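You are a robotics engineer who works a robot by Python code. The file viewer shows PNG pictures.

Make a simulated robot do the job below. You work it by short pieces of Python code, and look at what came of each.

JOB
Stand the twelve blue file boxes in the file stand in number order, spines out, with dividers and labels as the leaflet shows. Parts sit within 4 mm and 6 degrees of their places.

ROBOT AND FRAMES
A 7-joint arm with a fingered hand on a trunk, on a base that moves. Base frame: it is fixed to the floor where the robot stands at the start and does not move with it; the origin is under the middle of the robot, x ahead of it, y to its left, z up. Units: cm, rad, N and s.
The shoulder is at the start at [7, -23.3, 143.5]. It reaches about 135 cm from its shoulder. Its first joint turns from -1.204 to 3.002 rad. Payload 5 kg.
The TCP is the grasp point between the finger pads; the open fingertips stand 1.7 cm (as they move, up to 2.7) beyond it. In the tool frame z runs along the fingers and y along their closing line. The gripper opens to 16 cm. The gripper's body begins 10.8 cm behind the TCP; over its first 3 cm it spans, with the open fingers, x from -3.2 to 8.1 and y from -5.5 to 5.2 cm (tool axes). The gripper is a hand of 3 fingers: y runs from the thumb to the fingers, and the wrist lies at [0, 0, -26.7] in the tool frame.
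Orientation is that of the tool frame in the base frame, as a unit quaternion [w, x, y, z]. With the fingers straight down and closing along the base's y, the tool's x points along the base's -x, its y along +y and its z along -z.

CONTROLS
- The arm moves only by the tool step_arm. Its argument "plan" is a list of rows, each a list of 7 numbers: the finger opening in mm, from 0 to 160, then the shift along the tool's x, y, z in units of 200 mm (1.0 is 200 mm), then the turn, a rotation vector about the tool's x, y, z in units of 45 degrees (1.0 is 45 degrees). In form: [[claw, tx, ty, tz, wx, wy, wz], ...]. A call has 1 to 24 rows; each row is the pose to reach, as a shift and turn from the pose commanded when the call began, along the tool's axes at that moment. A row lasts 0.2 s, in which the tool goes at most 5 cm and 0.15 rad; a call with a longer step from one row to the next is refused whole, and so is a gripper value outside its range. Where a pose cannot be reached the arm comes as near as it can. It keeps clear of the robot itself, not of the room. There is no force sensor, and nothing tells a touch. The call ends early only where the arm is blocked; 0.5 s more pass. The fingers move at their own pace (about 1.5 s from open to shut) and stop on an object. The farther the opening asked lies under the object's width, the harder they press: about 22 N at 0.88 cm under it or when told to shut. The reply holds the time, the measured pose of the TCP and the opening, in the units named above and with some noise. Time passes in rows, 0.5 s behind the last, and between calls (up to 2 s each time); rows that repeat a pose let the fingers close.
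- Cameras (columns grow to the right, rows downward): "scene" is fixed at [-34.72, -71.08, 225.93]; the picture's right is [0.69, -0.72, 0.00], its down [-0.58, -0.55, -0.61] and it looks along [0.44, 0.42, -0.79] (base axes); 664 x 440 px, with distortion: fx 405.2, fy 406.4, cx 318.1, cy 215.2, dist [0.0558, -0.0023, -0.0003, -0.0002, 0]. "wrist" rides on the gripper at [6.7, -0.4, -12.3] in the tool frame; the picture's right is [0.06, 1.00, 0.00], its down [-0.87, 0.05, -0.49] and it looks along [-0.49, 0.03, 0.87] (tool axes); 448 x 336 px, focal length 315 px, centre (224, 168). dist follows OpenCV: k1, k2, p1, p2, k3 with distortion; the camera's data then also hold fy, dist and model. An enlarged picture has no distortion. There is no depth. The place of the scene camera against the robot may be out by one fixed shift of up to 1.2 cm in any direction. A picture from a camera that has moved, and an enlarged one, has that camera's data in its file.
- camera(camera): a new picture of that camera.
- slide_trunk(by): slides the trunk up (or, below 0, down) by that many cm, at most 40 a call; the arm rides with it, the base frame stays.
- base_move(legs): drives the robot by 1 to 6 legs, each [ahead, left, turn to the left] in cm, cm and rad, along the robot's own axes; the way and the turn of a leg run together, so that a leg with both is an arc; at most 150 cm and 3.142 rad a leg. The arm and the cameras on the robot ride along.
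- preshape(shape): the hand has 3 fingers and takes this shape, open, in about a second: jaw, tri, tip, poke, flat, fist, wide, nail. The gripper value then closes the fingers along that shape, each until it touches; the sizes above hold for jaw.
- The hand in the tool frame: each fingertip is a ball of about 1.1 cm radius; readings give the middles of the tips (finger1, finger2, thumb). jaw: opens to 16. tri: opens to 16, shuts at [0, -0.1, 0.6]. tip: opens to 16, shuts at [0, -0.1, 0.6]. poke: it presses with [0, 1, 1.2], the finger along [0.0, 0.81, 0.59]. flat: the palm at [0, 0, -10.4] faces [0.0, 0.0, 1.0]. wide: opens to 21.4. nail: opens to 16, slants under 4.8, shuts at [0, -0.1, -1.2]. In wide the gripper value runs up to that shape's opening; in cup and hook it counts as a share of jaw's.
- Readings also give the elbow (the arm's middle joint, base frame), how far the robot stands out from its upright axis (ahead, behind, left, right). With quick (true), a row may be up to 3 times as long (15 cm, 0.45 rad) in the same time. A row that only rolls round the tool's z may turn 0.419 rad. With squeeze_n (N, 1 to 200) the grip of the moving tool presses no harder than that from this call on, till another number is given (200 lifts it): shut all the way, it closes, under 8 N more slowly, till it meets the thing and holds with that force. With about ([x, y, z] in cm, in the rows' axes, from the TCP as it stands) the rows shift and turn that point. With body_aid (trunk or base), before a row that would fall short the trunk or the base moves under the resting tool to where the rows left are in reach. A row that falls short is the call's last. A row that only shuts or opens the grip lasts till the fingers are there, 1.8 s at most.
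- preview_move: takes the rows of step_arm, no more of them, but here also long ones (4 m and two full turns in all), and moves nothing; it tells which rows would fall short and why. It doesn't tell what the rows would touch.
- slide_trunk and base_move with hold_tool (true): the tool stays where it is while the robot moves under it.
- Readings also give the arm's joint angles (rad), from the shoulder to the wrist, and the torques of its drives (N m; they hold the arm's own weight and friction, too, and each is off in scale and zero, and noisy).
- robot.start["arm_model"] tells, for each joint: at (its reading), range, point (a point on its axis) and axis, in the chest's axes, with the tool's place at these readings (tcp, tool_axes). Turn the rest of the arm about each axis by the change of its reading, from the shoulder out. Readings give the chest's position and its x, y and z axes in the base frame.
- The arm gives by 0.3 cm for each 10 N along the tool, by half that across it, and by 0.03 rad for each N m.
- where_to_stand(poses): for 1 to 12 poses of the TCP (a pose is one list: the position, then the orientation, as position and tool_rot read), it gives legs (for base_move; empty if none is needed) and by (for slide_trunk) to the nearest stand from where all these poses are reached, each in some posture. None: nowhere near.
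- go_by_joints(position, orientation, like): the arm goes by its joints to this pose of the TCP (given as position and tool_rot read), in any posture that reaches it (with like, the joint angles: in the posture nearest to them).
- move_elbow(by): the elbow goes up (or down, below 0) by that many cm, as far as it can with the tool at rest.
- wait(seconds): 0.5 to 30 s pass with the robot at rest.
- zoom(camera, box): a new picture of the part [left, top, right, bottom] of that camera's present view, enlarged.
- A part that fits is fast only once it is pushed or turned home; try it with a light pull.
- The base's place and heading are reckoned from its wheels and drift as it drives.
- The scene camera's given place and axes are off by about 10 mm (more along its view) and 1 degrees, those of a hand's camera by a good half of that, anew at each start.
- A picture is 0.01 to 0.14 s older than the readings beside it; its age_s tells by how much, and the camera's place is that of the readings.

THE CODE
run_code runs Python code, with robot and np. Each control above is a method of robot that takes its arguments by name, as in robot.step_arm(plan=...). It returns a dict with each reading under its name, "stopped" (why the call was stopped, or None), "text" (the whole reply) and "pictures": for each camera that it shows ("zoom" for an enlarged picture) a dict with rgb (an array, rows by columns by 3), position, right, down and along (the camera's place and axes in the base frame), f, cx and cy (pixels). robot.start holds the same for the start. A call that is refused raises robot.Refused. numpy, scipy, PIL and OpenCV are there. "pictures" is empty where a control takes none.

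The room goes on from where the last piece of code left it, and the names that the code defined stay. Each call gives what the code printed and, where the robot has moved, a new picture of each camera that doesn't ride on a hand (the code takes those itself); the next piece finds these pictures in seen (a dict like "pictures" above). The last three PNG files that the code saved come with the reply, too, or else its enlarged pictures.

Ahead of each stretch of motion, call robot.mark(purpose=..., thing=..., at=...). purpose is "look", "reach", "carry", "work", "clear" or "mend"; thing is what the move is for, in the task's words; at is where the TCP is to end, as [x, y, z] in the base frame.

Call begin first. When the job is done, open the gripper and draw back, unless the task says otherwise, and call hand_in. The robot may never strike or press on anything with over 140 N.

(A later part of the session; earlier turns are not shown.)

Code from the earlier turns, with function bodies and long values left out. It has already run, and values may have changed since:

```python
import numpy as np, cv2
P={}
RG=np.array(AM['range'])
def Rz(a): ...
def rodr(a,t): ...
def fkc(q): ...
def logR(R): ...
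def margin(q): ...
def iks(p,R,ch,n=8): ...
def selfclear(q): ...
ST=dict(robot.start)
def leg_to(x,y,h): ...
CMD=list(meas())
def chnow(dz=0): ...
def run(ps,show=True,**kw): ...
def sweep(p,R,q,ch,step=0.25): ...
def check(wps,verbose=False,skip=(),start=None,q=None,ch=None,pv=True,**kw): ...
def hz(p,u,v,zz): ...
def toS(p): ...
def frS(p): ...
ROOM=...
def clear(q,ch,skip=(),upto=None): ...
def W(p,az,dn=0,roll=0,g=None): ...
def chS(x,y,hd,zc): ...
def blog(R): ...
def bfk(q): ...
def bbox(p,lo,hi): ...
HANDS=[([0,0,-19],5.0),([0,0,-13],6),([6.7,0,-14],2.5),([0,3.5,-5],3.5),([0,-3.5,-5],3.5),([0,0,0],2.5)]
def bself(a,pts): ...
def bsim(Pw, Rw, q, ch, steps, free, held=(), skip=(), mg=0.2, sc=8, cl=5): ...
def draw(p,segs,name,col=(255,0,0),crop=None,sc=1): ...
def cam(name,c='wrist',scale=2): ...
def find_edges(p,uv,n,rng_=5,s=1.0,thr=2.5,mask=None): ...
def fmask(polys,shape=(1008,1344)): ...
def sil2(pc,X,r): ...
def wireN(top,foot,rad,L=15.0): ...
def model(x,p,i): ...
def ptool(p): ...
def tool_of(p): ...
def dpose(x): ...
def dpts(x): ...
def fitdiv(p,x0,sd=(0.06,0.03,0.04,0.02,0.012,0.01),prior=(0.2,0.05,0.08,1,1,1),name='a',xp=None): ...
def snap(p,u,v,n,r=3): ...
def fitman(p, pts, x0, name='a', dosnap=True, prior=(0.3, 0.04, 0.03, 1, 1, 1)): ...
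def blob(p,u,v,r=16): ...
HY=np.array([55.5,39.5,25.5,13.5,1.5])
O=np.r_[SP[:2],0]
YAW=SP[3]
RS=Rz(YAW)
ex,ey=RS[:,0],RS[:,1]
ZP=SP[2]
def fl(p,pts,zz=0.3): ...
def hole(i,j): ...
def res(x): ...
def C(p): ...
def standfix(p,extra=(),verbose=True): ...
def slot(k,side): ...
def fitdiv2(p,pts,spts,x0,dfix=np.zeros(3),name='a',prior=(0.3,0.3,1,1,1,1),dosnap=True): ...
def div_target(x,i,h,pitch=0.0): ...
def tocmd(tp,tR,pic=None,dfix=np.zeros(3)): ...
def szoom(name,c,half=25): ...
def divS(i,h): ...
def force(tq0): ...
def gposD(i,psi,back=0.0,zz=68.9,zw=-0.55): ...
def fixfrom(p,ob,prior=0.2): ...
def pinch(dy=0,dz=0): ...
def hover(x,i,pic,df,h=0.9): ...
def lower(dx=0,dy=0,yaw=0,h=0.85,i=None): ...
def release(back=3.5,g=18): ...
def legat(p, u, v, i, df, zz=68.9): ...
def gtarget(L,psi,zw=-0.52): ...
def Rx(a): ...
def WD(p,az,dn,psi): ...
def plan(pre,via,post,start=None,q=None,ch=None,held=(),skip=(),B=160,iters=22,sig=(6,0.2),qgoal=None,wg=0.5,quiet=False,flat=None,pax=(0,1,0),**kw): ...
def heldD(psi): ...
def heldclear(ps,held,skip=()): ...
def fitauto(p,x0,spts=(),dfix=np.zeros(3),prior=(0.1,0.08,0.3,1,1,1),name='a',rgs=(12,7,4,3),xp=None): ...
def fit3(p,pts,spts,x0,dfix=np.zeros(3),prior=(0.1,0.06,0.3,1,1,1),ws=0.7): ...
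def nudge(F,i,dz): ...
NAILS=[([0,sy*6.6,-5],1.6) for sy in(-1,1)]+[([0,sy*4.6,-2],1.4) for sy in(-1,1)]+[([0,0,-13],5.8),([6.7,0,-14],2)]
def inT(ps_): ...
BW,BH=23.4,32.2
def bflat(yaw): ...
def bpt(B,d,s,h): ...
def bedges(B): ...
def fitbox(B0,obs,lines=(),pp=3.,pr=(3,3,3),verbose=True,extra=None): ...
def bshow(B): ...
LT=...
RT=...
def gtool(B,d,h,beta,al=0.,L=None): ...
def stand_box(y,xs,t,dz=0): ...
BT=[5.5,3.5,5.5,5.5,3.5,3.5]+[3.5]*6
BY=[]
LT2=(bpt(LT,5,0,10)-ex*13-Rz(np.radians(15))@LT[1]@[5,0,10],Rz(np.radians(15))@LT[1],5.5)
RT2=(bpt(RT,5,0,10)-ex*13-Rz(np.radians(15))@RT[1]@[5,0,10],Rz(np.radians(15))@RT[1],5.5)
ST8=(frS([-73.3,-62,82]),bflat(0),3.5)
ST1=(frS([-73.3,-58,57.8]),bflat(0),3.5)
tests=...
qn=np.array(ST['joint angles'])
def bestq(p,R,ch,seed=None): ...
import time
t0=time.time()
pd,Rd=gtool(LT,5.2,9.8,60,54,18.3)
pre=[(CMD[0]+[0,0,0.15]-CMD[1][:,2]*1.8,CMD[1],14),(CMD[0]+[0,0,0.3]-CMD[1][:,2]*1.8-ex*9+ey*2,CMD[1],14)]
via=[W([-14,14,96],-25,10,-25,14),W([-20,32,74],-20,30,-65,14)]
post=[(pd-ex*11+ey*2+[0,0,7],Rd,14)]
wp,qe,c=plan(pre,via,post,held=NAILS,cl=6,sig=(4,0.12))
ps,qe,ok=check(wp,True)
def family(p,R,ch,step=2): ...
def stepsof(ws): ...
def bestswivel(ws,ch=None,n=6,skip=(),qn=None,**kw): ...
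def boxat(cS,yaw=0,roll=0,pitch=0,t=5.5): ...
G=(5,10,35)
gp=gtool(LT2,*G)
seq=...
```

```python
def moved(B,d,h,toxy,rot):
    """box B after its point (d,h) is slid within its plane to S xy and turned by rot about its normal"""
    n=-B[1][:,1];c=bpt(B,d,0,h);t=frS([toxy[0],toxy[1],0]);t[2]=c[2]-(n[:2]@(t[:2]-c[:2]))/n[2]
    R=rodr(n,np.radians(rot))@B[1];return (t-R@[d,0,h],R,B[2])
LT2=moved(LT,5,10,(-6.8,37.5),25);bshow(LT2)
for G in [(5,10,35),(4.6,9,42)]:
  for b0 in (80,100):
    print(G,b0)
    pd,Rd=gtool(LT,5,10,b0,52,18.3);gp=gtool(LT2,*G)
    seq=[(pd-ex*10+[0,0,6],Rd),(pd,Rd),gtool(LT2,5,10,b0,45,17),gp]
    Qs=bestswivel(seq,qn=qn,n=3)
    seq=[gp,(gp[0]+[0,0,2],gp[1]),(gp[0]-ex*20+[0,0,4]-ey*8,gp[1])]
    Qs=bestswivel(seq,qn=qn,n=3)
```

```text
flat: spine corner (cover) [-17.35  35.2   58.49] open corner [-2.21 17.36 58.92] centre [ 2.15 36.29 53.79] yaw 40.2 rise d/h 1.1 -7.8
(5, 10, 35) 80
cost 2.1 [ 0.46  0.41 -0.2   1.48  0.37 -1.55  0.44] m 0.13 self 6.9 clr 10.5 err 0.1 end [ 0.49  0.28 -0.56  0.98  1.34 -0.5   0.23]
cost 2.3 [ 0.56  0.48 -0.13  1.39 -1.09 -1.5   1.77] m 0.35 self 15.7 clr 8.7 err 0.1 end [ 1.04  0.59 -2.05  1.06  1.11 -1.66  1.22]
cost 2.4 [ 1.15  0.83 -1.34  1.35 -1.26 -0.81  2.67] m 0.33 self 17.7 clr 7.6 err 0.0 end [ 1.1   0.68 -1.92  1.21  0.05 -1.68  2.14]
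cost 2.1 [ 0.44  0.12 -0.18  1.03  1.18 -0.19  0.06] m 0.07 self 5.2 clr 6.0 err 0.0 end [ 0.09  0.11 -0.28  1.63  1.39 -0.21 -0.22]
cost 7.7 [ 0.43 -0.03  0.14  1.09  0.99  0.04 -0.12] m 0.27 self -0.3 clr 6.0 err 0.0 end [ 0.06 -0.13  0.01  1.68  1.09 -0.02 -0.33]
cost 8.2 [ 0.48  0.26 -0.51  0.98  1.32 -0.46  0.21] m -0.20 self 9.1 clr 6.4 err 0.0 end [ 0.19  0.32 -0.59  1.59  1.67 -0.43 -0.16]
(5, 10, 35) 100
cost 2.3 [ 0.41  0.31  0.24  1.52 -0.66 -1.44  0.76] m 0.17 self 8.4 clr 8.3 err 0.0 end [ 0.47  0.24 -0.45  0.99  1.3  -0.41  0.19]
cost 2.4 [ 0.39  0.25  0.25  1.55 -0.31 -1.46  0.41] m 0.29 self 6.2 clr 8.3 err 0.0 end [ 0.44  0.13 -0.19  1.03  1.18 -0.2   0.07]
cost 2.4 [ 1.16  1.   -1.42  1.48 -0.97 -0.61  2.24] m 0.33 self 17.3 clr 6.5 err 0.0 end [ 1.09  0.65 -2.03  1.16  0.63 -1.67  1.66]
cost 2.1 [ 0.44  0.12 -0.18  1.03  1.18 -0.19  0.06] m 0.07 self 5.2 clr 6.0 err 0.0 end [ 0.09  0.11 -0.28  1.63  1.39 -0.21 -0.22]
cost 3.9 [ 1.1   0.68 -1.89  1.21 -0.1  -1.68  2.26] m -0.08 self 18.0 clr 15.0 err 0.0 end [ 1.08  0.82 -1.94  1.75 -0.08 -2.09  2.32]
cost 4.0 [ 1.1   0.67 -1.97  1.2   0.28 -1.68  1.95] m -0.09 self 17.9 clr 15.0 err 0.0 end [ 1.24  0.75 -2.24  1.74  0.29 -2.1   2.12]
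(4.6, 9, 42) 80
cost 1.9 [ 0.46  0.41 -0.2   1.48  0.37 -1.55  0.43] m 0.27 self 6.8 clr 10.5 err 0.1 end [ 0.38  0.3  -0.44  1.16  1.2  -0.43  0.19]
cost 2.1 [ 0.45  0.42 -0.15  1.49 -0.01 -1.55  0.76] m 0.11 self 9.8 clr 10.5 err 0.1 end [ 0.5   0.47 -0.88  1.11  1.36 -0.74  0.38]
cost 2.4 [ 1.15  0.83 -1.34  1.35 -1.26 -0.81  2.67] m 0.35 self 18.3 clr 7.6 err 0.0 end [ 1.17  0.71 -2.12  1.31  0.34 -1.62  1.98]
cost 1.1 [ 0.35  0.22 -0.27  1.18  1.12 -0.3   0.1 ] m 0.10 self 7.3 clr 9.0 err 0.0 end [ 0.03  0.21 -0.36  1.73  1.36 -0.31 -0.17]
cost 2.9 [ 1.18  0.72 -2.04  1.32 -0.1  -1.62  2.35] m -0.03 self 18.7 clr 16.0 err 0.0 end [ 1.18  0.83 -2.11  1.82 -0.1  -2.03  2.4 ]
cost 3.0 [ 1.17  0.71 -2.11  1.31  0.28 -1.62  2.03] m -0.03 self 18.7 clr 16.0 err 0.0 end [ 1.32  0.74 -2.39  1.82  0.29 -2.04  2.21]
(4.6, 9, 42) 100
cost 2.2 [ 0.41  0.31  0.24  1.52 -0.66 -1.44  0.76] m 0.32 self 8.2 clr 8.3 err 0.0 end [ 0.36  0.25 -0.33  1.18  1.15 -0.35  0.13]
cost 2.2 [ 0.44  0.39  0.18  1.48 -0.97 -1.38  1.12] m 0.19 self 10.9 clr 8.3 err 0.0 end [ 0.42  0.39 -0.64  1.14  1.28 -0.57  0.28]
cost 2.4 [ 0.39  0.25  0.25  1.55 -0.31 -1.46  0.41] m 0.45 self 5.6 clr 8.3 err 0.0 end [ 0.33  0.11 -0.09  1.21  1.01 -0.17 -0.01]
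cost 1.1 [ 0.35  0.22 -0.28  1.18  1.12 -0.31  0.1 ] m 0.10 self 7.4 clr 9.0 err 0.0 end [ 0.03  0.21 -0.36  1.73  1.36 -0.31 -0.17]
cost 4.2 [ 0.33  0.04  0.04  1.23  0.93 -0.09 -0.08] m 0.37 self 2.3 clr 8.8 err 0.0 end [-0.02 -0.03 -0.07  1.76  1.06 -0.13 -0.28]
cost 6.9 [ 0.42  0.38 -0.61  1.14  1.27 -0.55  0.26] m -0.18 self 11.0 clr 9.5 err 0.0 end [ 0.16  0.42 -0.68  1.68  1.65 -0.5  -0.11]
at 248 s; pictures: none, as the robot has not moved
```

```python
print(ST['stands out'],ST['trunk travel left (down, up)'])
RT2=moved(RT,5,10,(-6.5,3),25)
G=(5,10,35)
def pulled(g,dx=20,dy=-5):return (g[0]-ex*dx+ey*dy+[0,0,4],g[1])
KP={'LTdrag':gtool(LT,5,10,75,52,18.3),'LTgrip':gtool(LT2,*G),'LTout':pulled(gtool(LT2,*G)),'RTdrag':gtool(RT,5,10,75,52,18.3),'RTgrip':gtool(RT2,*G),'RTout':pulled(gtool(RT2,*G),20,5),
'ins1':gtool(stand_box(BY[0],-4,5.5),*G),'hov1':gtool(stand_box(BY[0],-24,5.5),*G),'ins4':gtool(stand_box(BY[3],-4,5.5),*G),'hov4':gtool(stand_box(BY[3],-24,5.5),*G),
'push1':W([4,52,102],0),'push12':W([4,4,102],0),'hov12':gtool(stand_box(BY[11],-24,3.5),6,16,0),'hov5':gtool(stand_box(BY[4],-24,3.5),6,16,0),'st8':gtool(ST8,6,16,0),'st1':gtool(ST1,6,16,0),'st8out':pulled(gtool(ST8,6,16,0),-10,20),'st8drag':gtool((ST8[0]-ey*8,ST8[1],3.5),6,16,0,40,16),'st1drag':gtool((ST1[0]-ey*8,ST1[1],3.5),6,16,0,40,16)}
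def bik(Pw,Rw,ch,Q,it=25):
    Pc=(Pw-ch[0])@ch[1];Rc=ch[1].T@Rw;q=Q.copy()
    for k in range(it):
        a,R,pts,axs=bfk(q);e=np.concatenate([(Pc-a)/30,blog(Rc@R.transpose(0,2,1))],1);Jt=np.concatenate([np.cross(axs,a[:,None]-pts)/30,axs],2)
        dq=(Jt@np.linalg.solve(Jt.transpose(0,2,1)@Jt+1e-3*np.eye(6),e[...,None]))[...,0];q=q+dq*np.minimum(1,0.5/np.maximum(np.abs(dq).max(1,keepdims=True),1e-9))
    a,R,pts,axs=bfk(q);er=np.linalg.norm(Pc-a,axis=1)+30*np.linalg.norm(blog(Rc@R.transpose(0,2,1)),axis=1)
    m=np.minimum(q-RG[:,0],RG[:,1]-q);m[:,3]=np.minimum(m[:,3],q[:,3]-0.25)
    X=np.stack([pts[:,3],(pts[:,3]+pts[:,4])/2,pts[:,4]],1)@(RS.T@ch[1]).T+RS.T@(ch[0]-O);LO=np.array([b[0] for b in ROOM.values()]);HI=np.array([b[1] for b in ROOM.values()])
    return q,er,m.min(1),bself(a,pts),(bbox(X[:,:,None],LO,HI).min(2)-6.5).min(1)
def basescore(ch,K,n=14):
    names=list(K);Pw=np.repeat([K[k][0] for k in names],n,0);Rw=np.repeat([K[k][1] for k in names],n,0)
    r=np.random.default_rng(0);Q=np.array([0.5,0.4,0.3,1.5,0.3,-0.3,0])+r.uniform(-1,1,(len(Pw),7))*[0.5,0.5,1.3,0.3,0.5,0.5,1]
    q,er,m,s,c=bik(Pw,Rw,ch,Q);sc=np.where((er<0.3)&(q[:,2]>-1.0)&(np.abs(q[:,5])<1.45),np.minimum(np.minimum(m/0.3,s/8),np.minimum(c/6,2)),-1).reshape(len(names),n)
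    return sc.max(1)
t0=time.time();out=[]
for x,y in [(-112,8),(-120,10),(-105,12),(-112,-5)]:
    for hd in (48,65,80,95):
        for zc in (100,115):
            s=basescore(chS(x,y,hd,zc),KP);out.append((np.minimum(s,1.5).mean()+s.min(),x,y,hd,zc,s))
print(time.time()-t0,list(KP))
for o in sorted(out,key=lambda t:-t[0])[:10]+[o for o in out if o[1:4]==(-112,8,48)]:print('%.2f'%o[0],o[1:5],o[5].round(1))
```

```text
[83.5, 28.0, 28.0, 94.1] [-51.6, 42.4]
1.988147258758545 ['LTdrag', 'LTgrip', 'LTout', 'RTdrag', 'RTgrip', 'RTout', 'ins1', 'hov1', 'ins4', 'hov4', 'push1', 'push12', 'hov12', 'hov5', 'st8', 'st1', 'st8out', 'st8drag', 'st1drag']
1.80 (-120, 10, 65, 115) [2.  1.1 0.6 2.  1.5 0.9 1.9 1.  2.  1.6 1.7 2.  0.8 1.2 1.1 1.  1.2 0.9 1.4]
1.79 (-120, 10, 65, 100) [1.9 1.1 0.5 2.  1.4 0.8 2.  1.3 2.  1.6 1.8 2.  0.8 0.9 1.7 1.1 1.2 1.3 1.1]
1.72 (-120, 10, 48, 115) [1.6 1.  0.6 2.  1.2 0.9 1.3 1.2 1.5 1.3 1.2 2.  0.9 0.9 1.1 0.8 0.9 1.3 1.4]
1.71 (-120, 10, 80, 100) [1.9 1.5 0.6 2.  1.4 0.7 2.  1.5 2.  1.5 2.  2.  0.8 0.6 1.1 0.8 1.4 1.  0.5]
1.54 (-120, 10, 48, 100) [1.7 0.9 0.4 2.  1.4 0.8 1.4 1.3 1.6 1.5 1.3 2.  0.9 1.  1.4 0.8 1.2 0.8 1. ]
1.49 (-120, 10, 80, 115) [2.  1.4 0.6 2.  1.5 0.7 2.  1.3 1.9 1.5 2.  2.  0.8 1.  1.1 1.  1.6 0.3 0.8]
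1.30 (-112, 8, 48, 115) [1.4 0.8 0.4 2.  1.  0.6 1.1 1.  1.3 1.2 0.9 2.  0.4 0.5 0.8 0.5 0.6 1.3 1.2]
1.18 (-112, 8, 65, 115) [1.8 0.7 0.3 1.9 1.3 0.6 1.6 0.9 1.8 1.5 1.5 1.8 0.2 0.8 0.8 0.6 0.9 0.6 1. ]
1.12 (-112, -5, 80, 100) [0.6 1.1 0.3 0.8 1.2 0.4 2.  1.5 1.8 1.5 1.8 1.8 0.2 0.6 0.9 0.5 0.4 1.2 0.2]
1.06 (-112, 8, 80, 115) [2.  1.1 0.4 2.  1.1 0.4 1.9 1.3 1.7 1.4 1.9 1.9 0.2 0.5 0.8 0.5 1.3 0.1 0.8]
1.01 (-112, 8, 48, 100) [1.  0.4 0.1 1.6 1.2 0.5 1.2 1.  1.5 1.3 1.1 1.9 0.4 0.6 0.9 0.6 0.6 0.8 1. ]
1.30 (-112, 8, 48, 115) [1.4 0.8 0.4 2.  1.  0.6 1.1 1.  1.3 1.2 0.9 2.  0.4 0.5 0.8 0.5 0.6 1.3 1.2]
at 248 s; pictures: none, as the robot has not moved
```

```python
out=[]
for x in (-120,-126,-132,-138):
  for y in (0,8,15):
    for hd in (45,58,70,82):
        for zc in (100,112.7):
            s=basescore(chS(x,y,hd,zc),KP,20);out.append((np.minimum(s,1.5).mean()+s.min(),x,y,hd,zc,s))
for o in sorted(out,key=lambda t:-t[0])[:14]:print('%.2f'%o[0],o[1:5],o[5].round(1))
s=cam('sc0','scene',2)
segs=[]
for x in range(-200,-59,20):segs.append([frS([x,y,0]) for y in range(-80,81,10)])
for y in range(-80,81,20):segs.append([frS([x,y,0]) for x in range(-200,-59,10)])
segs.append([frS([-128+28*np.cos(t),10+28*np.sin(t),0]) for t in np.linspace(0,6.3,40)])
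draw(s,segs,'a')
```

```text
2.16 (-138, 15, 70, 100) [1.1 1.9 0.8 2.  2.  1.4 1.8 1.6 2.  2.  2.  2.  2.  2.  1.7 1.8 1.9 1.3 1.1]
2.10 (-132, 15, 82, 112.7) [1.8 1.9 0.7 2.  2.  1.  2.  1.2 2.  1.8 2.  2.  1.7 1.7 1.4 1.4 1.6 1.  1.1]
2.10 (-132, 15, 70, 100) [2.  1.7 0.7 2.  2.  1.2 2.  1.7 2.  1.9 2.  2.  1.7 1.9 1.8 1.5 1.9 1.2 1.1]
2.10 (-132, 15, 70, 112.7) [1.5 1.8 0.7 2.  2.  1.  2.  1.6 2.  1.6 2.  2.  1.6 1.8 1.7 1.5 1.9 0.8 1.6]
2.08 (-132, 15, 58, 112.7) [0.9 1.5 0.7 2.  1.9 1.2 1.8 1.6 2.  2.  1.9 2.  1.6 1.7 1.9 1.5 1.6 1.2 1.8]
2.07 (-132, 15, 58, 100) [1.8 1.6 0.7 2.  1.9 1.1 2.  1.8 2.  2.  2.  2.  1.7 2.  2.  1.5 1.8 0.9 1.5]
2.05 (-132, 8, 70, 100) [1.8 1.7 0.6 2.  2.  1.2 2.  1.6 2.  1.8 2.  2.  1.6 2.  1.9 1.5 1.8 1.3 1. ]
2.02 (-132, 8, 70, 112.7) [0.9 1.5 0.7 2.  2.  1.  1.9 1.4 2.  1.6 2.  2.  1.6 1.9 1.7 1.5 1.7 1.  1.3]
2.00 (-126, 15, 58, 112.7) [2.  1.4 0.6 2.  1.7 1.  1.8 1.6 2.  1.7 1.8 2.  1.2 1.5 1.7 1.3 1.4 1.2 1.7]
2.00 (-126, 15, 70, 112.7) [2.  1.6 0.7 2.  1.8 0.8 2.  1.6 2.  1.5 2.  2.  1.2 1.4 1.6 1.3 1.7 0.7 1.5]
1.99 (-132, 0, 82, 100) [1.6 1.8 0.6 2.  1.9 1.2 2.  1.7 2.  2.  2.  2.  1.6 1.8 1.5 1.3 1.7 1.2 0.8]
1.96 (-132, 0, 70, 100) [1.1 1.6 0.6 2.  1.8 1.1 1.8 1.7 2.  1.7 1.9 2.  1.6 1.8 1.9 1.4 1.7 0.9 1.2]
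1.96 (-126, 15, 70, 100) [2.  1.6 0.6 2.  1.9 1.  2.  1.8 2.  1.7 2.  2.  1.3 1.3 1.6 1.4 1.9 1.1 1.1]
1.95 (-126, 15, 58, 100) [2.  1.4 0.6 2.  1.8 0.9 1.9 1.7 2.  1.8 1.9 2.  1.2 1.4 2.  1.4 1.7 0.9 1.3]
at 248 s; pictures: sc0.png, a.png
```

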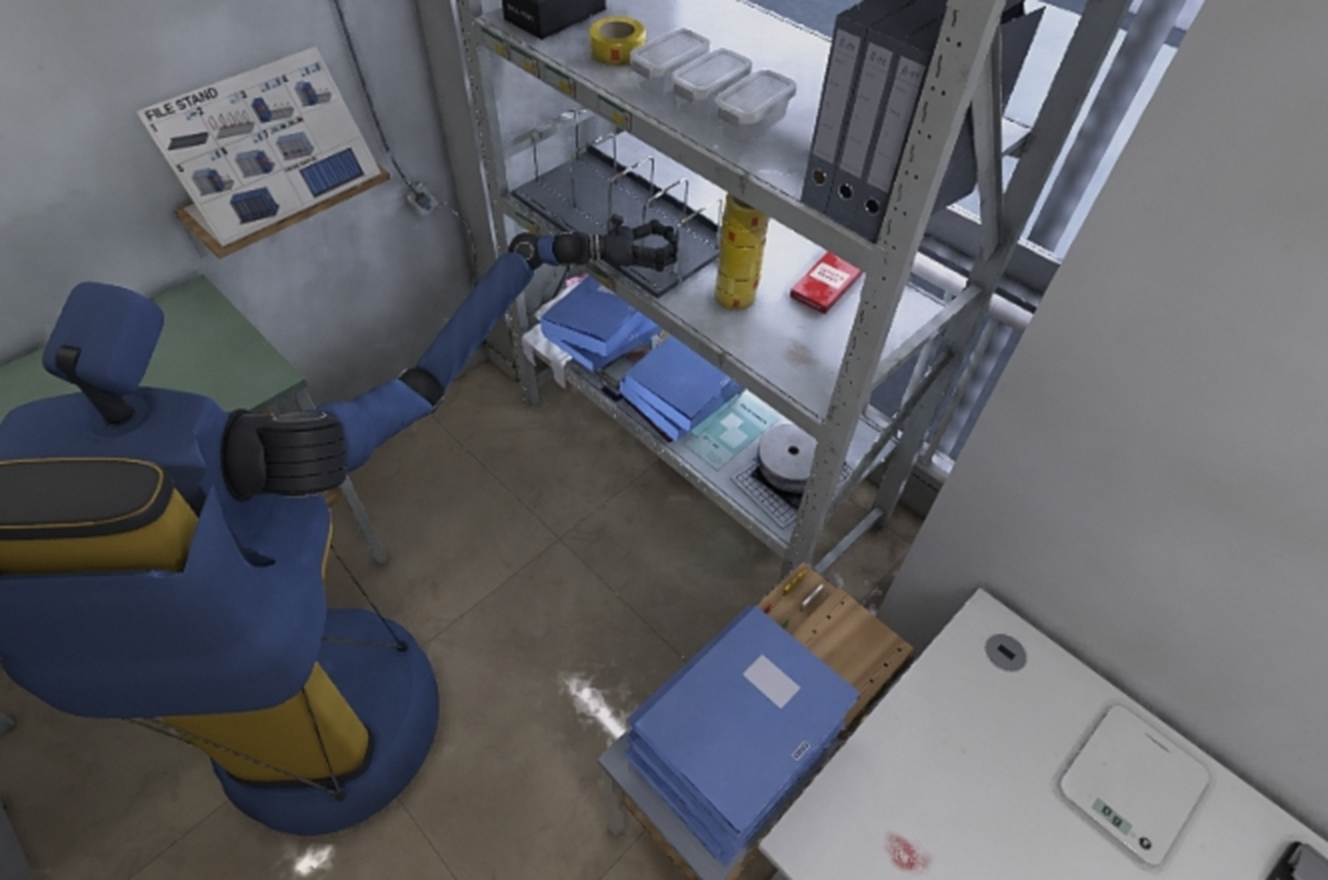

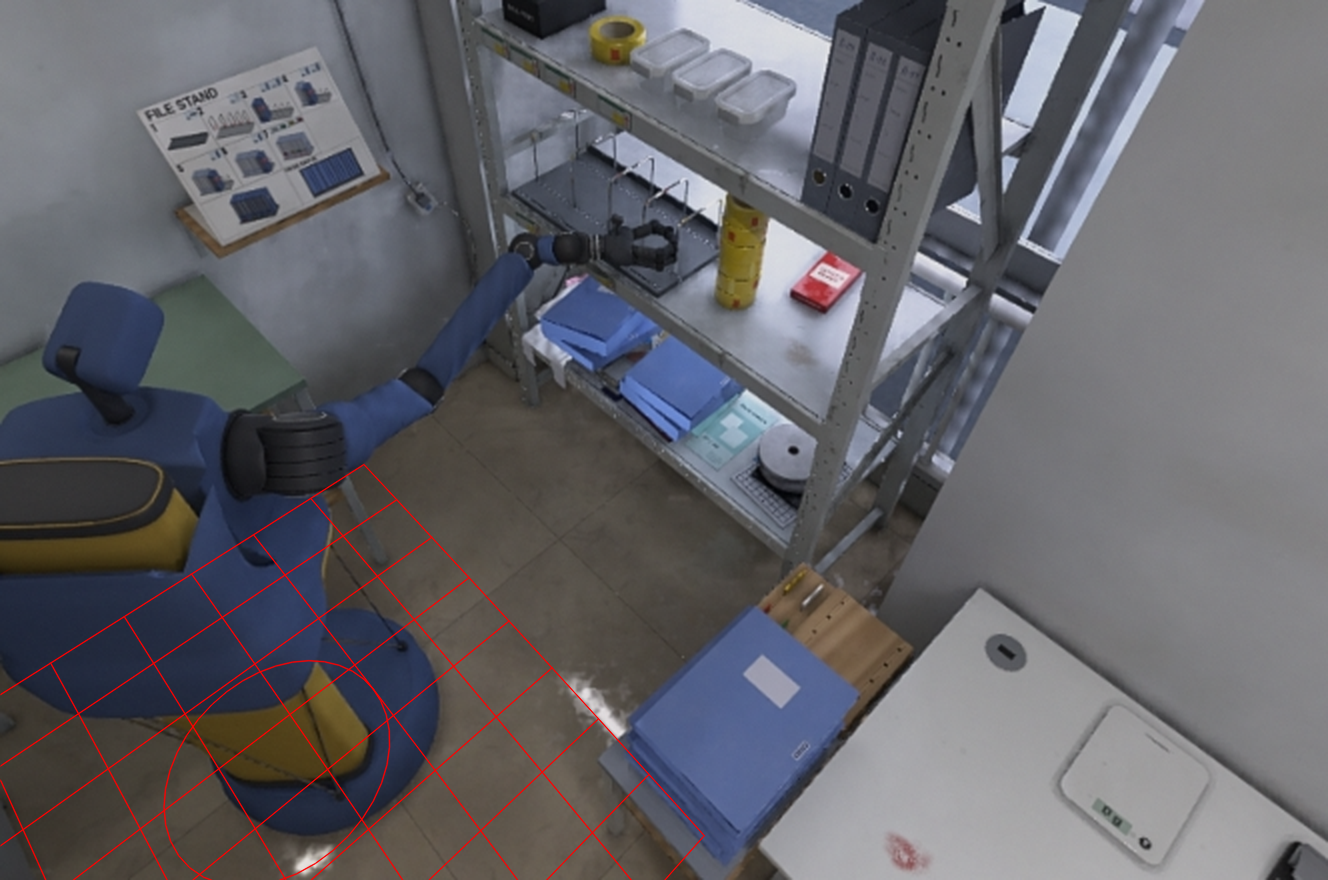

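```python
def inhand(G,t):
    B=(np.zeros(3),np.eye(3),t);p,R=gtool(B,*G);return (-R.T@p,R.T,t)
def heldB(Bh):
    t=Bh[2];r=1.75;pts=[(d,h) for d in np.linspace(r/2,BW-r/2,4) for h in(r/2,BH-r/2)]+[(d,h) for d in(r/2,BW-r/2) for h in(BH/4,BH/2,3*BH/4)]
    return [(bpt(Bh,d,0,h),t/2) for d,h in pts]
ch2=chS(-127,14,68,112.7)
G=(5,10,35)
for nm,B0,B1,yb in [('LT',LT,LT2,BY[0]),('RT',RT,RT2,BY[3])]:
    pd,Rd=gtool(B0,5,10,75,52,18.3);gp=gtool(B1,*G)
    seq=[(pd-ex*10+[0,0,6],Rd),(pd,Rd),gtool(B1,5,10,70,45,17),gp,(gp[0]+[0,0,2],gp[1]),(gp[0]-ex*8+[0,0,3],gp[1])]
    print(nm);Qs=bestswivel(seq,ch2,n=4,qn=np.array([0.3,0.4,0,1.2,0.5,-0.7,0]))
    ps,qe,ok=check(seq[1:],start=seq[0],q=Qs[0],ch=ch2)
    hb=heldB(inhand(G,5.5));c=toS(bpt(B1,BW/2,0,BH/2))
    via=[gtool(boxat([-19,c[1]-3,62],-50,85),*G),gtool(boxat([-21,(c[1]+yb)/2,88],-25,40),*G)]
    wp,qe2,cc=plan([],via,[gtool(stand_box(yb,-27,5.5,2),*G)],start=seq[-1],q=qe,ch=ch2,held=hb,skip=('pileL',) if nm=='LT' else ('pileR',),cl=4)
    ps,qe3,ok=check(wp+[gtool(stand_box(yb,-4,5.5),*G)],True,start=seq[-1],q=qe,ch=ch2)
```

```text
LT
cost 1.7 [ 0.31  0.54  0.41  1.31  0.49 -1.42  0.12] m 0.46 self 9.9 clr 10.2 err 0.1 end [ 0.19  0.28  0.37  1.28  1.01 -0.23 -0.03]
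cost 1.8 [ 0.39  0.49  0.43  1.27  0.81 -1.36 -0.24] m 0.49 self 6.2 clr 5.0 err 0.1 end [ 0.31  0.09  0.71  1.33  0.74 -0.02 -0.26]
cost 1.8 [ 0.27  0.58  0.43  1.34  0.15 -1.44  0.47] m 0.22 self 12.9 clr 10.7 err 0.1 end [ 0.14  0.53 -0.04  1.23  1.25 -0.54  0.21]
cost 2.4 [ 1.    1.28 -1.31  1.23 -1.04 -0.59  2.57] m 0.38 self 22.5 clr 10.3 err 0.1 end [ 0.86  1.19 -1.69  1.38  0.04 -1.63  2.23]
rows 19 min self 9.9 margin 0.46 err 0.000 clr 8 green 10 qend [ 0.19  0.28  0.38  1.28  1.   -0.23 -0.03]
cost 2.0 margin 0.50 self 7.7 clr 0.7 err 0.0 qend [0.35 0.27 0.4  1.72 0.64 0.09 1.26]
  via [-29.  36.  66.] az -1 dn -8 y_z 0.98
  via [-37.  41.  77.] az 10 dn -15 y_z 0.86
0 [66. 62. 58.] [ 0.17  0.28  0.37  1.32  1.   -0.22 -0.01] e 0.00 self 9.8 elb [-1. 47. 61.] clr 8 green 10
3 [57. 62. 64.] [-0.04  0.22  0.35  1.64  0.91 -0.17  0.15] e 0.00 self 8.6 elb [-9. 38. 58.] clr 7 green 12
6 [50. 64. 71.] [-0.16  0.19  0.32  1.88  0.83 -0.12  0.33] e 0.00 self 7.8 elb [-14.  33.  58.] clr 6 green 12
9 [48. 68. 80.] [-0.14  0.2   0.32  1.98  0.75 -0.1   0.55] e 0.00 self 8.1 elb [-13.  34.  58.] clr 6 green 12
12 [53. 71. 89.] [ 0.01  0.24  0.36  1.92  0.69 -0.05  0.83] e 0.00 self 9.0 elb [-7. 40. 59.] clr 4 green 12
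15 [58. 75. 98.] [0.2  0.26 0.38 1.81 0.66 0.03 1.09] e 0.00 self 9.5 elb [-1. 49. 61.] clr 5 green 10
18 [ 65.  76. 103.] [0.38 0.3  0.42 1.64 0.62 0.11 1.3 ] e 0.00 self 10.5 elb [ 5. 55. 65.] clr 6 green 9
21 [ 77.  75. 102.] [0.5  0.4  0.46 1.35 0.55 0.21 1.42] e 0.00 self 12.9 elb [12. 57. 70.] clr 10 green 7
24 [ 84.  75. 102.] [0.61 0.47 0.47 1.12 0.51 0.31 1.48] e 0.00 self 14.5 elb [16. 58. 75.] clr 8 mid 14
24 [ 84.  75. 102.] [0.61 0.47 0.47 1.12 0.51 0.31 1.48] e 0.00 self 14.5 elb [16. 58. 75.] clr 8 mid 14
rows 25 min self 7.8 margin 0.47 err 0.000 clr 4 green 12 qend [0.61 0.47 0.47 1.12 0.51 0.31 1.48]
RT
cost 1.9 [ 0.25  0.4   1.25  1.53  0.23 -1.33 -0.16] m 0.44 self 6.1 clr 5.3 err 0.0 end [ 0.54  0.04  1.68  1.54 -0.05 -0.04 -0.45]
cost 2.0 [ 0.07  0.46  1.23  1.52 -0.41 -1.31  0.58] m 0.53 self 7.4 clr 10.2 err 0.0 end [ 0.07  0.13  1.07  1.52  0.54 -0.14  0.04]
cost 2.0 [-0.04  0.53  1.19  1.49 -0.69 -1.26  0.96] m 0.67 self 10.1 clr 10.2 err 0.0 end [-0.12  0.27  0.8   1.49  0.79 -0.27  0.26]
cost 2.1 [ 0.16  0.42  1.24  1.53 -0.1  -1.34  0.21] m 0.45 self 5.7 clr 10.2 err 0.0 end [ 0.29  0.05  1.35  1.53  0.27 -0.06 -0.19]
rows 19 min self 6.1 margin 0.44 err 0.000 clr 5 green 5 qend [ 0.54  0.04  1.68  1.54 -0.05 -0.04 -0.45]
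cost 4.4 margin 0.16 self 6.2 clr 0.5 err 0.2 qend [ 1.02 -0.15  1.66  1.9  -0.79 -0.09  0.79]
  via [-11. -10.  71.] az -7 dn 4 y_z 1.00
  via [-32. -19.  47.] az 33 dn 26 y_z 0.47
0 [65. 27. 59.] [ 0.53  0.04  1.68  1.55 -0.06 -0.06 -0.44] e 0.00 self 6.2 elb [-4. 65. 64.] clr 6 green 5
3 [66. 19. 66.] [ 0.39  0.15  1.68  1.64 -0.24 -0.33 -0.35] e 0.00 self 8.0 elb [-2. 56. 62.] clr 15 green 5
6 [65. 13. 69.] [ 0.18  0.23  1.74  1.64 -0.53 -0.42 -0.22] e 0.00 self 9.7 elb [-3. 44. 60.] clr 26 pileR 14
9 [59. 11. 62.] [-0.05  0.21  1.76  1.57 -0.78 -0.29 -0.28] e 0.00 self 9.2 elb [-10.  33.  59.] clr 29 pileR 14
12 [54.  9. 56.] [-0.26  0.2   1.72  1.47 -0.94 -0.16 -0.45] e 0.00 self 9.1 elb [-15.  24.  61.] clr 27 stool 12
15 [48.  8. 50.] [-0.42  0.21  1.65  1.38 -1.06 -0.08 -0.67] e 0.00 self 9.3 elb [-18.  16.  64.] clr 21 stool 12
18 [47. 13. 53.] [-0.41  0.23  1.67  1.4  -1.18 -0.01 -0.52] e 0.00 self 9.7 elb [-17.  16.  64.] clr 22 stool 12
21 [49. 20. 61.] [-0.28  0.23  1.72  1.49 -1.26  0.05 -0.19] e 0.00 self 9.7 elb [-14.  22.  61.] clr 27 stool 12
24 [51. 28. 69.] [-0.11  0.21  1.74  1.59 -1.28  0.09  0.13] e 0.00 self 9.3 elb [-11.  30.  59.] clr 34 stool 12
27 [53. 35. 77.] [ 0.1   0.17  1.75  1.71 -1.23  0.08  0.41] e 0.00 self 8.4 elb [-8. 41. 58.] clr 30 green 3
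30 [55. 43. 85.] [ 0.34  0.1   1.73  1.81 -1.14  0.03  0.64] e 0.00 self 6.9 elb [-5. 55. 61.] clr 16 green 5
33 [57. 50. 93.] [ 0.61  0.01  1.69  1.89 -1.   -0.04  0.78] e 0.00 self 5.9 elb [-4. 69. 67.] clr 2 green 5
36 [ 59.  58. 100.] [ 0.88 -0.1   1.64  1.91 -0.83 -0.08  0.82] e 0.00 self 6.8 elb [-4. 82. 77.] clr -6 green 5
39 [ 67.  60. 103.] [ 1.   -0.04  1.61  1.74 -0.74 -0.04  0.77] e 0.00 self 8.9 elb [ 1. 84. 82.] clr -1 green 5
42 [ 79.  59. 102.] [ 1.    0.16  1.58  1.42 -0.71  0.04  0.68] e 0.00 self 11.9 elb [10. 78. 83.] clr 0 green 5
44 [ 83.  59. 102.] [ 1.    0.23  1.57  1.3  -0.7   0.08  0.65] e 0.00 self 12.9 elb [13. 76. 84.] clr 1 green 5
rows 45 min self 5.9 margin 0.19 err 0.000 clr -7 green 5 qend [ 1.    0.23  1.57  1.3  -0.7   0.08  0.65]
at 248 s; pictures: none, as the robot has not moved
```

```python
s=P['sc0'];print('leg foot',toS(hz(C(s),382,560,0)),'top corner',[toS(hz(C(s),304,382,zz)).round(1) for zz in(70,75,80)])
NB=(-126,9,66);ch2=chS(*NB,112.7)
pd,Rd=gtool(LT,5,10,75,52,18.3);gp=gtool(LT2,*G)
look=(pd-ex*24+[0,0,12],Rd)
seq=[look,(pd-ex*8+[0,0,5],Rd),(pd,Rd),gtool(LT2,5,10,70,45,17),gp,(gp[0]+[0,0,2],gp[1]),(gp[0]-ex*8+[0,0,3],gp[1]),W([-29,36,66],-1,-8,-80),W([-35,43,82],8,-20,-50),gtool(stand_box(BY[0],-25,5.5,2),*G),gtool(stand_box(BY[0],-4,5.5),*G)]
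Qs=bestswivel(seq,ch2,n=6,qn=np.array([0.1,0.5,0.2,1.6,0.3,-1.5,0.2]))
def jline(qa,qb,ch,held=NAILS,n=12,skip=()):
    for u in np.linspace(0,1,n):
        q=qa+(qb-qa)*u;a,R,pts,_=fkc(q);p=ch[0]+ch[1]@a;R=ch[1]@R
        print('  ',toS(p).round(0),'self %.1f'%selfclear(q),'clr %.0f %s %d'%clear(q,ch,skip),heldclear([(p,R)],list(held)+HANDS,skip)[0])
pre=[(CMD[0]+[0,0,0.15]-CMD[1][:,2]*1.8,CMD[1],14),(CMD[0]+[0,0,0.3]-CMD[1][:,2]*1.8-ex*15+ey*0,CMD[1],14)]
ps,qe,ok=check(pre);jline(qe,Qs[0],chnow())
```

```text
leg foot [-67.52  46.51   0.  ] top corner [array([-63.1,  58.4,  70. ]), array([-64.5,  53.1,  75. ]), array([-66. ,  47.9,  80. ])]
cost 3.9 [ 0.2   0.65  0.07  1.67  0.63 -1.73  0.35] m 0.31 self 10.6 clr 3.2 err 0.1 end [0.68 0.5  0.21 1.   0.71 0.28 1.62]
cost 8.1 [ 0.24  0.72 -0.07  1.63  1.02 -1.77  0.08] m 0.38 self 3.7 clr 2.2 err 0.1 end [0.73 0.34 0.56 1.06 0.35 0.42 1.28]
cost 13.2 [ 0.19  0.59  0.2   1.69  0.24 -1.72  0.62] m -0.06 self 13.1 clr 4.1 err 0.1 end [ 0.71  0.71 -0.3   0.91  1.04 -0.02  1.97]
cost 29.7 [ 0.32  0.81 -0.27  1.57  1.38 -1.85 -0.14] m 0.05 self -2.0 clr -2.1 err 0.2 end [0.8  0.25 0.8  1.08 0.09 0.45 1.05]
cost 37.1 [ 1.57 -0.11  1.99  1.67  0.59 -0.16 -1.95] m 0.07 self 7.1 clr -6.0 err 0.1 end [ 1.37  0.21  2.1   0.89 -1.1  -0.11 -0.1 ]
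cost 42.5 [ 1.77  0.01  2.27  1.68  0.32 -0.09 -2.14] m -0.08 self 9.6 clr -4.0 err 0.1 end [ 1.47  0.28  2.37  0.84 -1.21 -0.34 -0.25]
rows 7 min self 5.5 margin 0.32 err 0.000 clr 5 mid 14 qend [ 0.72 -0.08  0.64  1.93  0.91 -0.16  0.58]
every row is in reach
   [ -8.   2. 102.] self 5.5 clr 9 mid 18 (8.8, 'mid', 0)
   [ -4.   4. 102.] self 6.1 clr 8 mid 17 (6.9, 'mid', 0)
   [ -2.   7. 101.] self 6.8 clr 6 mid 17 (4.9, 'mid', 0)
   [ 0. 10. 99.] self 7.7 clr 3 mid 17 (2.5, 'mid', 0)
   [ 2. 13. 96.] self 8.6 clr 1 mid 17 (-0.5, 'mid', 0)
   [ 3. 15. 93.] self 9.7 clr -3 mid 17 (-3.3, 'mid', 0)
   [ 3. 17. 88.] self 10.8 clr -6 mid 18 (-6.8, 'mid', 0)
   [ 2. 17. 83.] self 11.9 clr -4 mid 17 (-5.2, 'mid', 0)
   [ 1. 17. 78.] self 13.1 clr -1 mid 17 (-3.7, 'mid', 0)
   [-1. 15. 73.] self 14.4 clr 3 mid 15 (0.8, 'mid', 0)
   [-4. 12. 68.] self 15.6 clr 5 mid 15 (5.1, 'mid', 0)
   [-7.  9. 64.] self 16.7 clr 4 pileR 18 (3.6, 'pileR', 0)
at 248 s; pictures: scene
```

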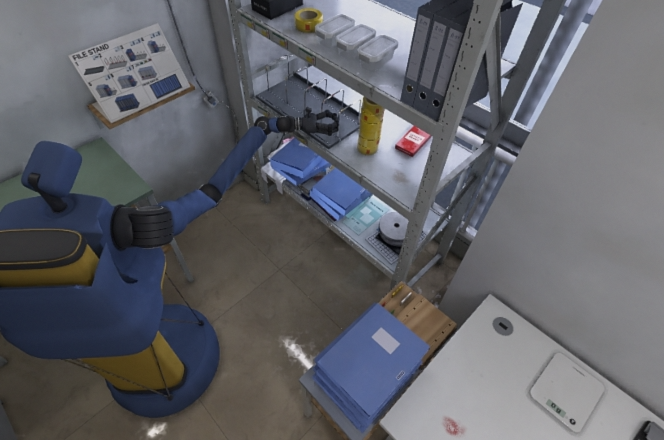

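```python
s0=P['S0'];print(s0.get('old'),s0['rgb'].shape)
k=s0['rgb'].shape[1]/1328
print([toS(hz(C(s0),u*k,v*k,zz)).round(1) for u,v,zz in[(212,685,0),(0,548,81),(198,440,81),(200,275,81)]],toS(hz(C(s),200,275,81)),toS(hz(C(s),304,382,81)))
ROOM['green']=([-200,45,0],[-65,110,82])
KP['LTout']=(frS([-28,33,60]),KP['LTout'][1]);KP['mid']=W([-33,36,82],5,-20,-50)
out=[]
for x in (-114,-120,-126,-132):
  for y in (-4,3,10):
    for hd in (50,60,70,80):
            s_=basescore(chS(x,y,hd,112.7),KP,24);out.append((np.minimum(s_,1.5).mean()+s_.min(),x,y,hd,s_))
print(list(KP))
for o in sorted(out,key=lambda t:-t[0])[:10]:print('%.2f'%o[0],o[1:4],o[4].round(1))
```

```text
None (880, 1328, 3)
[array([-123.5,   46.9,    0. ]), array([-132.3,   49.3,   81. ]), array([-92.2,  47.9,  81. ]), array([-64.1, 101.1,  81. ])] [-64.08 101.08  81.  ] [-66.24  46.8   81.  ]
['LTdrag', 'LTgrip', 'LTout', 'RTdrag', 'RTgrip', 'RTout', 'ins1', 'hov1', 'ins4', 'hov4', 'push1', 'push12', 'hov12', 'hov5', 'st8', 'st1', 'st8out', 'st8drag', 'st1drag', 'mid']
1.10 (-132, 10, 60) [ 0.4  1.  -0.2  2.   1.9  1.2  1.4  1.   2.   1.6  2.   2.   1.6  1.8  1.7  1.4  1.6  2.   1.7  0.9]
0.93 (-132, 10, 80) [ 1.4  1.6 -0.3  2.   2.   1.2  2.   1.1  2.   1.9  2.   2.   1.6  1.9  1.5  1.3  1.8  0.4  1.5  0.9]
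0.93 (-126, 10, 50) [ 1.2  1.3 -0.3  2.   1.6  1.   1.6  1.   1.7  1.1  1.8  2.   1.3  1.4  1.3  1.3  1.1  1.8  1.5  0.9]
0.93 (-132, 10, 70) [ 1.1  1.5 -0.4  2.   2.   1.2  1.8  1.1  2.   2.   2.   2.   1.6  1.9  1.8  1.4  1.9  0.9  1.5  0.9]
0.90 (-132, 3, 70) [-0.   0.9 -0.3  2.   1.8  1.1  1.5  1.1  2.   1.8  2.   2.   1.5  1.8  1.7  1.3  1.7  1.4  1.4  0.9]
0.88 (-126, 3, 60) [ 1.2  1.3 -0.4  2.   1.6  0.9  1.7  1.2  1.9  1.4  2.   2.   1.2  1.4  1.3  1.1  1.2  1.8  1.5  0.9]
0.88 (-126, -4, 70) [ 0.9  1.1 -0.3  2.   1.5  0.9  1.7  1.2  2.   1.6  2.   2.   1.2  1.5  1.3  0.9  1.4  1.7  1.5  0.9]
0.87 (-126, 10, 60) [ 1.8  1.4 -0.4  2.   1.7  1.   1.9  1.2  2.   1.5  2.   2.   1.2  1.5  1.5  1.2  1.4  1.8  1.7  0.9]
0.87 (-126, 10, 80) [ 2.   1.5 -0.4  2.   1.8  1.1  1.9  1.1  2.   1.7  2.   2.   1.2  1.4  1.3  1.   1.8  2.   1.3  0.9]
0.85 (-126, 3, 70) [ 1.7  1.4 -0.4  2.   1.6  1.   2.   1.2  2.   1.8  2.   2.   1.1  1.6  1.5  1.1  1.5  1.3  1.3  0.9]
at 248 s; pictures: none, as the robot has not moved
```

```python
NB=(-125,6,66);ch2=chS(*NB,112.7)
look=W([-31,35,93],14,15,-60)
seq=[look,(pd-ex*16+[0,0,14],Rd@Rx(-12)),(pd-ex*8+[0,0,5],Rd),(pd,Rd),gtool(LT2,5,10,70,45,17),gp,(gp[0]+[0,0,2],gp[1]),(gp[0]-ex*8-ey*2+[0,0,3],Rz(0.12)@gp[1]),W([-27,32,64],12,-8,-80),W([-31,38,82],12,-20,-50),gtool(stand_box(BY[0],-25,5.5,2),*G),gtool(stand_box(BY[0],-4,5.5),*G)]
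Qs=bestswivel(seq,ch2,n=6)
ps,qe,ok=check(pre);jline(qe,Qs[0],chnow())
```

```text
cost 4.4 [-0.19  1.52 -0.27  2.23  1.09 -1.5   1.34] m 0.31 self 11.6 clr 3.5 err 0.1 end [0.72 0.52 0.07 0.94 0.82 0.24 1.7 ]
cost 10.7 [ 0.15  1.53 -0.63  2.23  1.16 -1.5   1.29] m -0.09 self 6.4 clr -0.1 err 0.2 end [0.75 0.34 0.5  1.02 0.43 0.43 1.32]
cost 21.8 [ 0.23  0.35  0.29  2.23  1.23 -1.13 -0.25] m 0.07 self 2.1 clr -3.2 err 0.1 end [0.81 0.26 0.71 1.05 0.18 0.48 1.1 ]
cost 45.6 [ 0.38  0.06  0.52  2.24  0.97 -1.05 -0.41] m 0.17 self -2.2 clr -5.8 err 0.1 end [ 0.86  0.2   0.89  1.05 -0.03  0.48  0.91]
cost 47.0 [-0.49  1.49  0.07  2.24  0.94 -1.49  1.44] m -0.31 self 15.2 clr 5.9 err 3.6 end [ 0.85  0.79 -0.76  0.8   1.21 -0.3   2.16]
cost 48.3 [ 1.86 -0.28  2.19  2.25 -0.27 -0.94 -1.25] m -0.00 self 8.6 clr -5.0 err 0.1 end [ 1.43  0.24  2.28  0.82 -1.18 -0.23 -0.25]
rows 7 min self 5.5 margin 0.32 err 0.000 clr 5 mid 14 qend [ 0.72 -0.08  0.64  1.93  0.91 -0.16  0.58]
every row is in reach
   [ -8.   2. 102.] self 5.5 clr 9 mid 18 (8.8, 'mid', 0)
   [ -7.  -1. 106.] self 7.2 clr 12 mid 17 (11.5, 'mid', 0)
   [ -6.  -2. 110.] self 9.3 clr 12 d5 18 (11.4, 'd5', 0)
   [ -6.  -1. 113.] self 11.7 clr 12 d5 18 (11.8, 'd5', 0)
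   [ -6.   1. 115.] self 14.3 clr 13 d5 18 (12.4, 'd5', 0)
   [ -6.   3. 115.] self 16.9 clr 13 d5 18 (12.8, 'd5', 0)
   [ -7.   6. 114.] self 19.2 clr 14 d5 18 (13.3, 'd5', 0)
   [ -7.   9. 111.] self 21.2 clr 14 d4 18 (13.2, 'd4', 0)
   [ -9.  11. 107.] self 22.9 clr 14 mid 18 (13.1, 'mid', 0)
   [-10.  11. 102.] self 24.2 clr 11 mid 18 (10.2, 'mid', 0)
   [-12.  10.  97.] self 25.0 clr 9 mid 18 (8.6, 'mid', 0)
   [-14.   7.  92.] self 25.4 clr 10 mid 18 (9.8, 'mid', 0)
at 248 s; pictures: scene
```

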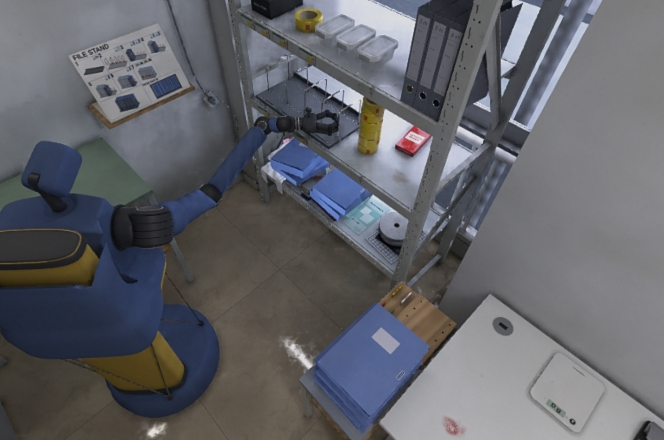

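```python
NB=(-127,7,55);ch2=chS(*NB,112.7)
pd,Rd=gtool(LT,5,9.3,78,46,18.3);print(toS(pd),toS(pd+Rd@[0,-9.2,0.5]))
LT2=moved(LT,5,9.3,(-7,37),27);gp=gtool(LT2,5,9.3,35)
look=(pd-ex*13-ey*1+[0,0,8],Rd)
seq=[look,(pd-ex*3+[0,0,3],Rd),(pd,Rd),gtool(LT2,5,9.3,70,42,17),gp,(gp[0]+[0,0,2],gp[1]),(gp[0]-ex*8-ey*2+[0,0,3],Rz(0.12)@gp[1]),W([-26,31,64],12,-8,-80),W([-30,37,82],12,-20,-50),gtool(stand_box(BY[0],-24,5.5,2),*G),gtool(stand_box(BY[0],-4,5.5),*G)]
Qs=bestswivel(seq,ch2,n=6)
pre=[(CMD[0]+[0,0,0.15]-CMD[1][:,2]*1.8,CMD[1],14),(CMD[0]+[0,0,0.3]-CMD[1][:,2]*1.8-ex*8+ey*0,CMD[1],14)]
ps,qe,ok=check(pre);jline(qe,Qs[0],ch2)
ps,qe,ok=check(seq[1:],True,start=seq[0],q=Qs[0],ch=ch2)
```

```text
[-1.54 41.23 51.54] [-8.39 40.22 45.46]
cost 3.4 [ 0.47  0.52 -0.05  1.32  0.19 -1.38  0.59] m 0.19 self 12.6 clr 5.4 err 0.1 end [ 0.97  0.42 -0.37  0.62  0.98  0.19  1.95]
cost 3.4 [ 0.49  0.45 -0.02  1.29  0.52 -1.35  0.22] m 0.42 self 9.5 clr 3.8 err 0.2 end [0.91 0.31 0.06 0.74 0.7  0.43 1.61]
cost 6.8 [ 0.54  0.35  0.06  1.25  0.81 -1.27 -0.15] m 0.39 self 5.3 clr -0.0 err 0.2 end [0.91 0.21 0.38 0.81 0.4  0.54 1.3 ]
cost 14.5 [ 0.47  0.58 -0.08  1.32 -0.16 -1.38  0.94] m -0.11 self 14.3 clr 6.9 err 0.1 end [ 1.04  0.5  -0.82  0.52  1.13 -0.12  2.23]
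cost 21.2 [ 0.6   0.22  0.24  1.21  1.   -1.12 -0.5 ] m 0.27 self 1.3 clr -2.7 err 0.2 end [0.94 0.14 0.61 0.84 0.15 0.58 1.06]
cost 32.5 [ 1.54 -0.1   2.13  1.31  0.37 -0.06 -1.97] m 0.07 self 7.0 clr -3.5 err 0.1 end [ 1.36  0.14  2.22  0.52 -1.13 -0.12 -0.4 ]
rows 5 min self 7.4 margin 0.39 err 0.000 clr 5 mid 14 qend [ 0.78 -0.01  0.67  1.76  0.88 -0.14  0.66]
every row is in reach
   [-15.  14. 103.] self 7.4 clr 6 green 5 (14.3, 'mid', 0)
   [-12.  19. 104.] self 7.8 clr 8 green 8 (12.8, 'mid', 0)
   [-10.  25. 104.] self 8.4 clr 8 green 8 (11.4, 'mid', 0)
   [ -8.  31. 103.] self 8.9 clr 10 green 8 (9.5, 'mid', 0)
   [ -7.  36. 100.] self 9.5 clr 7 mid 18 (6.8, 'mid', 0)
   [-7. 41. 96.] self 10.1 clr 4 mid 18 (3.8, 'mid', 0)
   [-7. 44. 91.] self 10.8 clr 3 mid 18 (2.8, 'mid', 0)
   [-8. 47. 86.] self 11.5 clr 4 mid 18 (3.6, 'mid', 0)
   [-9. 47. 79.] self 12.2 clr 6 mid 18 (5.2, 'mid', 0)
   [-11.  47.  72.] self 12.9 clr 11 mid 17 (7.4, 'mid', 0)
   [-13.  44.  66.] self 13.6 clr 9 pileL 18 (8.3, 'pileL', 0)
   [-15.  40.  60.] self 14.4 clr 8 pileL 18 (7.6, 'pileL', 0)
0 [69. 64. 59.] [ 0.48  0.52 -0.05  1.29  0.18 -1.36  0.58] e 0.00 self 14.4 elb [14. 33. 72.] clr 20 mid 14
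3 [77. 64. 54.] [ 0.63  0.5  -0.05  0.94  0.12 -1.13  0.56] e 0.00 self 14.6 elb [17. 38. 76.] clr 11 pileL 14
6 [74. 61. 53.] [ 0.45  0.5   0.14  1.14 -0.06 -1.07  0.51] e 0.00 self 14.1 elb [13. 32. 70.] clr 12 pileL 14
9 [71. 59. 54.] [ 0.28  0.54  0.05  1.34  0.09 -0.98  0.51] e 0.00 self 14.7 elb [ 9. 25. 68.] clr 17 pileL 14
12 [73. 60. 54.] [ 0.38  0.58 -0.35  1.16  0.7  -0.82  0.48] e 0.00 self 15.1 elb [12. 28. 70.] clr 17 pileL 14
15 [74. 60. 55.] [ 0.53  0.49 -0.53  0.86  1.05 -0.62  0.49] e 0.00 self 13.4 elb [13. 37. 71.] clr 14 green 10
18 [66. 59. 58.] [ 0.35  0.58 -0.56  1.2   1.17 -0.62  0.45] e 0.00 self 14.8 elb [11. 27. 69.] clr 12 green 12
21 [58. 57. 63.] [ 0.14  0.72 -0.56  1.51  1.19 -0.48  0.65] e 0.00 self 17.3 elb [ 9. 15. 70.] clr 15 green 12
24 [54. 59. 73.] [ 0.11  0.75 -0.54  1.67  1.24 -0.38  0.82] e 0.00 self 17.8 elb [ 9. 13. 71.] clr 14 green 12
27 [54. 63. 83.] [ 0.21  0.71 -0.51  1.73  1.25 -0.31  0.98] e 0.00 self 17.1 elb [11. 18. 71.] clr 9 green 12
30 [58. 69. 92.] [ 0.39  0.62 -0.48  1.61  1.2  -0.23  1.23] e 0.00 self 15.6 elb [13. 27. 71.] clr 5 green 12
33 [ 63.  74. 101.] [ 0.59  0.51 -0.45  1.41  1.16 -0.11  1.5 ] e 0.00 self 14.1 elb [16. 38. 74.] clr 7 green 11
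36 [ 73.  76. 103.] [ 0.75  0.47 -0.4   1.11  1.08 -0.01  1.73] e 0.00 self 14.1 elb [18. 44. 78.] clr 11 green 9
39 [ 83.  75. 102.] [ 0.94  0.43 -0.36  0.68  0.98  0.17  1.93] e 0.00 self 14.5 elb [21. 50. 85.] clr 8 mid 14
40 [ 84.  75. 102.] [ 0.97  0.42 -0.36  0.62  0.97  0.2   1.95] e 0.00 self 14.5 elb [21. 51. 87.] clr 8 mid 14
rows 41 min self 13.4 margin 0.21 err 0.000 clr 5 green 12 qend [ 0.97  0.42 -0.36  0.62  0.97  0.2   1.95]
at 248 s; pictures: scene
```

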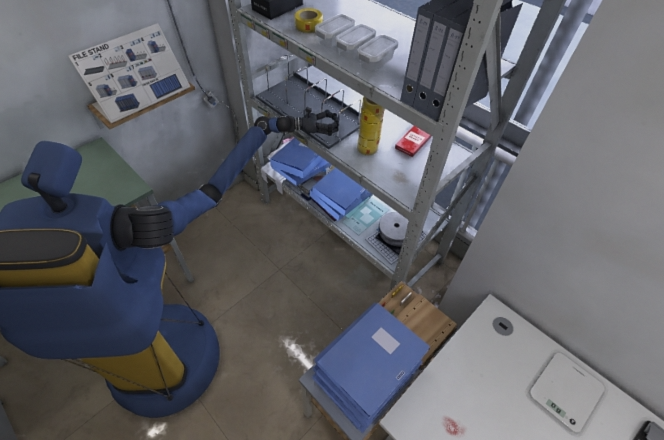

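```python
NB=(-125.5,7,55)
pre=[(CMD[0]+[0,0,0.15]-CMD[1][:,2]*1.8,CMD[1],14),(CMD[0]+[0,0,0.3]-CMD[1][:,2]*1.8-ex*11-ey*1.0,CMD[1],14)]
ps,qe,ok=check(pre,v=2.5,blend=1.5);print(heldclear(ps,[([0,-6.5,-5.7],1.5),([0,-4.2,-2.1],1.3),([0,-5,-8.5],1.7)]))
release(12,14);run(ps)
b=frS([NB[0],NB[1],0]);leg=leg_to(b[0],b[1],np.radians(NB[2])+YAW);print(leg,ST['robot x, y, heading'])
ch2=chS(*NB,112.7);q=np.array(ST['joint angles']);print(clear(q,ch2),toS(ch2[0]+ch2[1]@fkc(q)[2][3]))
p=szoom('zC',frS([15,HY[4],100]),32);draw(p,[divS(4,15.6)],'zC')
```

```text
rows 8 min self 6.6 margin 0.37 err 0.000 clr 5 mid 14 qend [ 0.75 -0.03  0.66  1.84  0.88 -0.16  0.63]
every row is in reach
[(1.4, 'd4', 1), (2.3, 'd5', 0), (7.8, 'mid', 0), (11.3, 'tape', 0)]
t 251.5 pos [ 74.92  24.42 102.7 ] err [-0.56  0.51  0.39] [ 0.07 -0.33  0.41] open 1.31 elbow [18.22, 55.78, 73.23] q [ 0.74 -0.04  0.64  1.87  0.89 -0.17  0.61]
[-8.870678838991935, 9.875040289781941, 0.1207942608562883] [-32.01, 40.21, 0.753]
(np.float64(5.66554717292945), 'green', 5) [-79.12  32.33  73.74]
at 252 s; pictures: scene, zC.png
```

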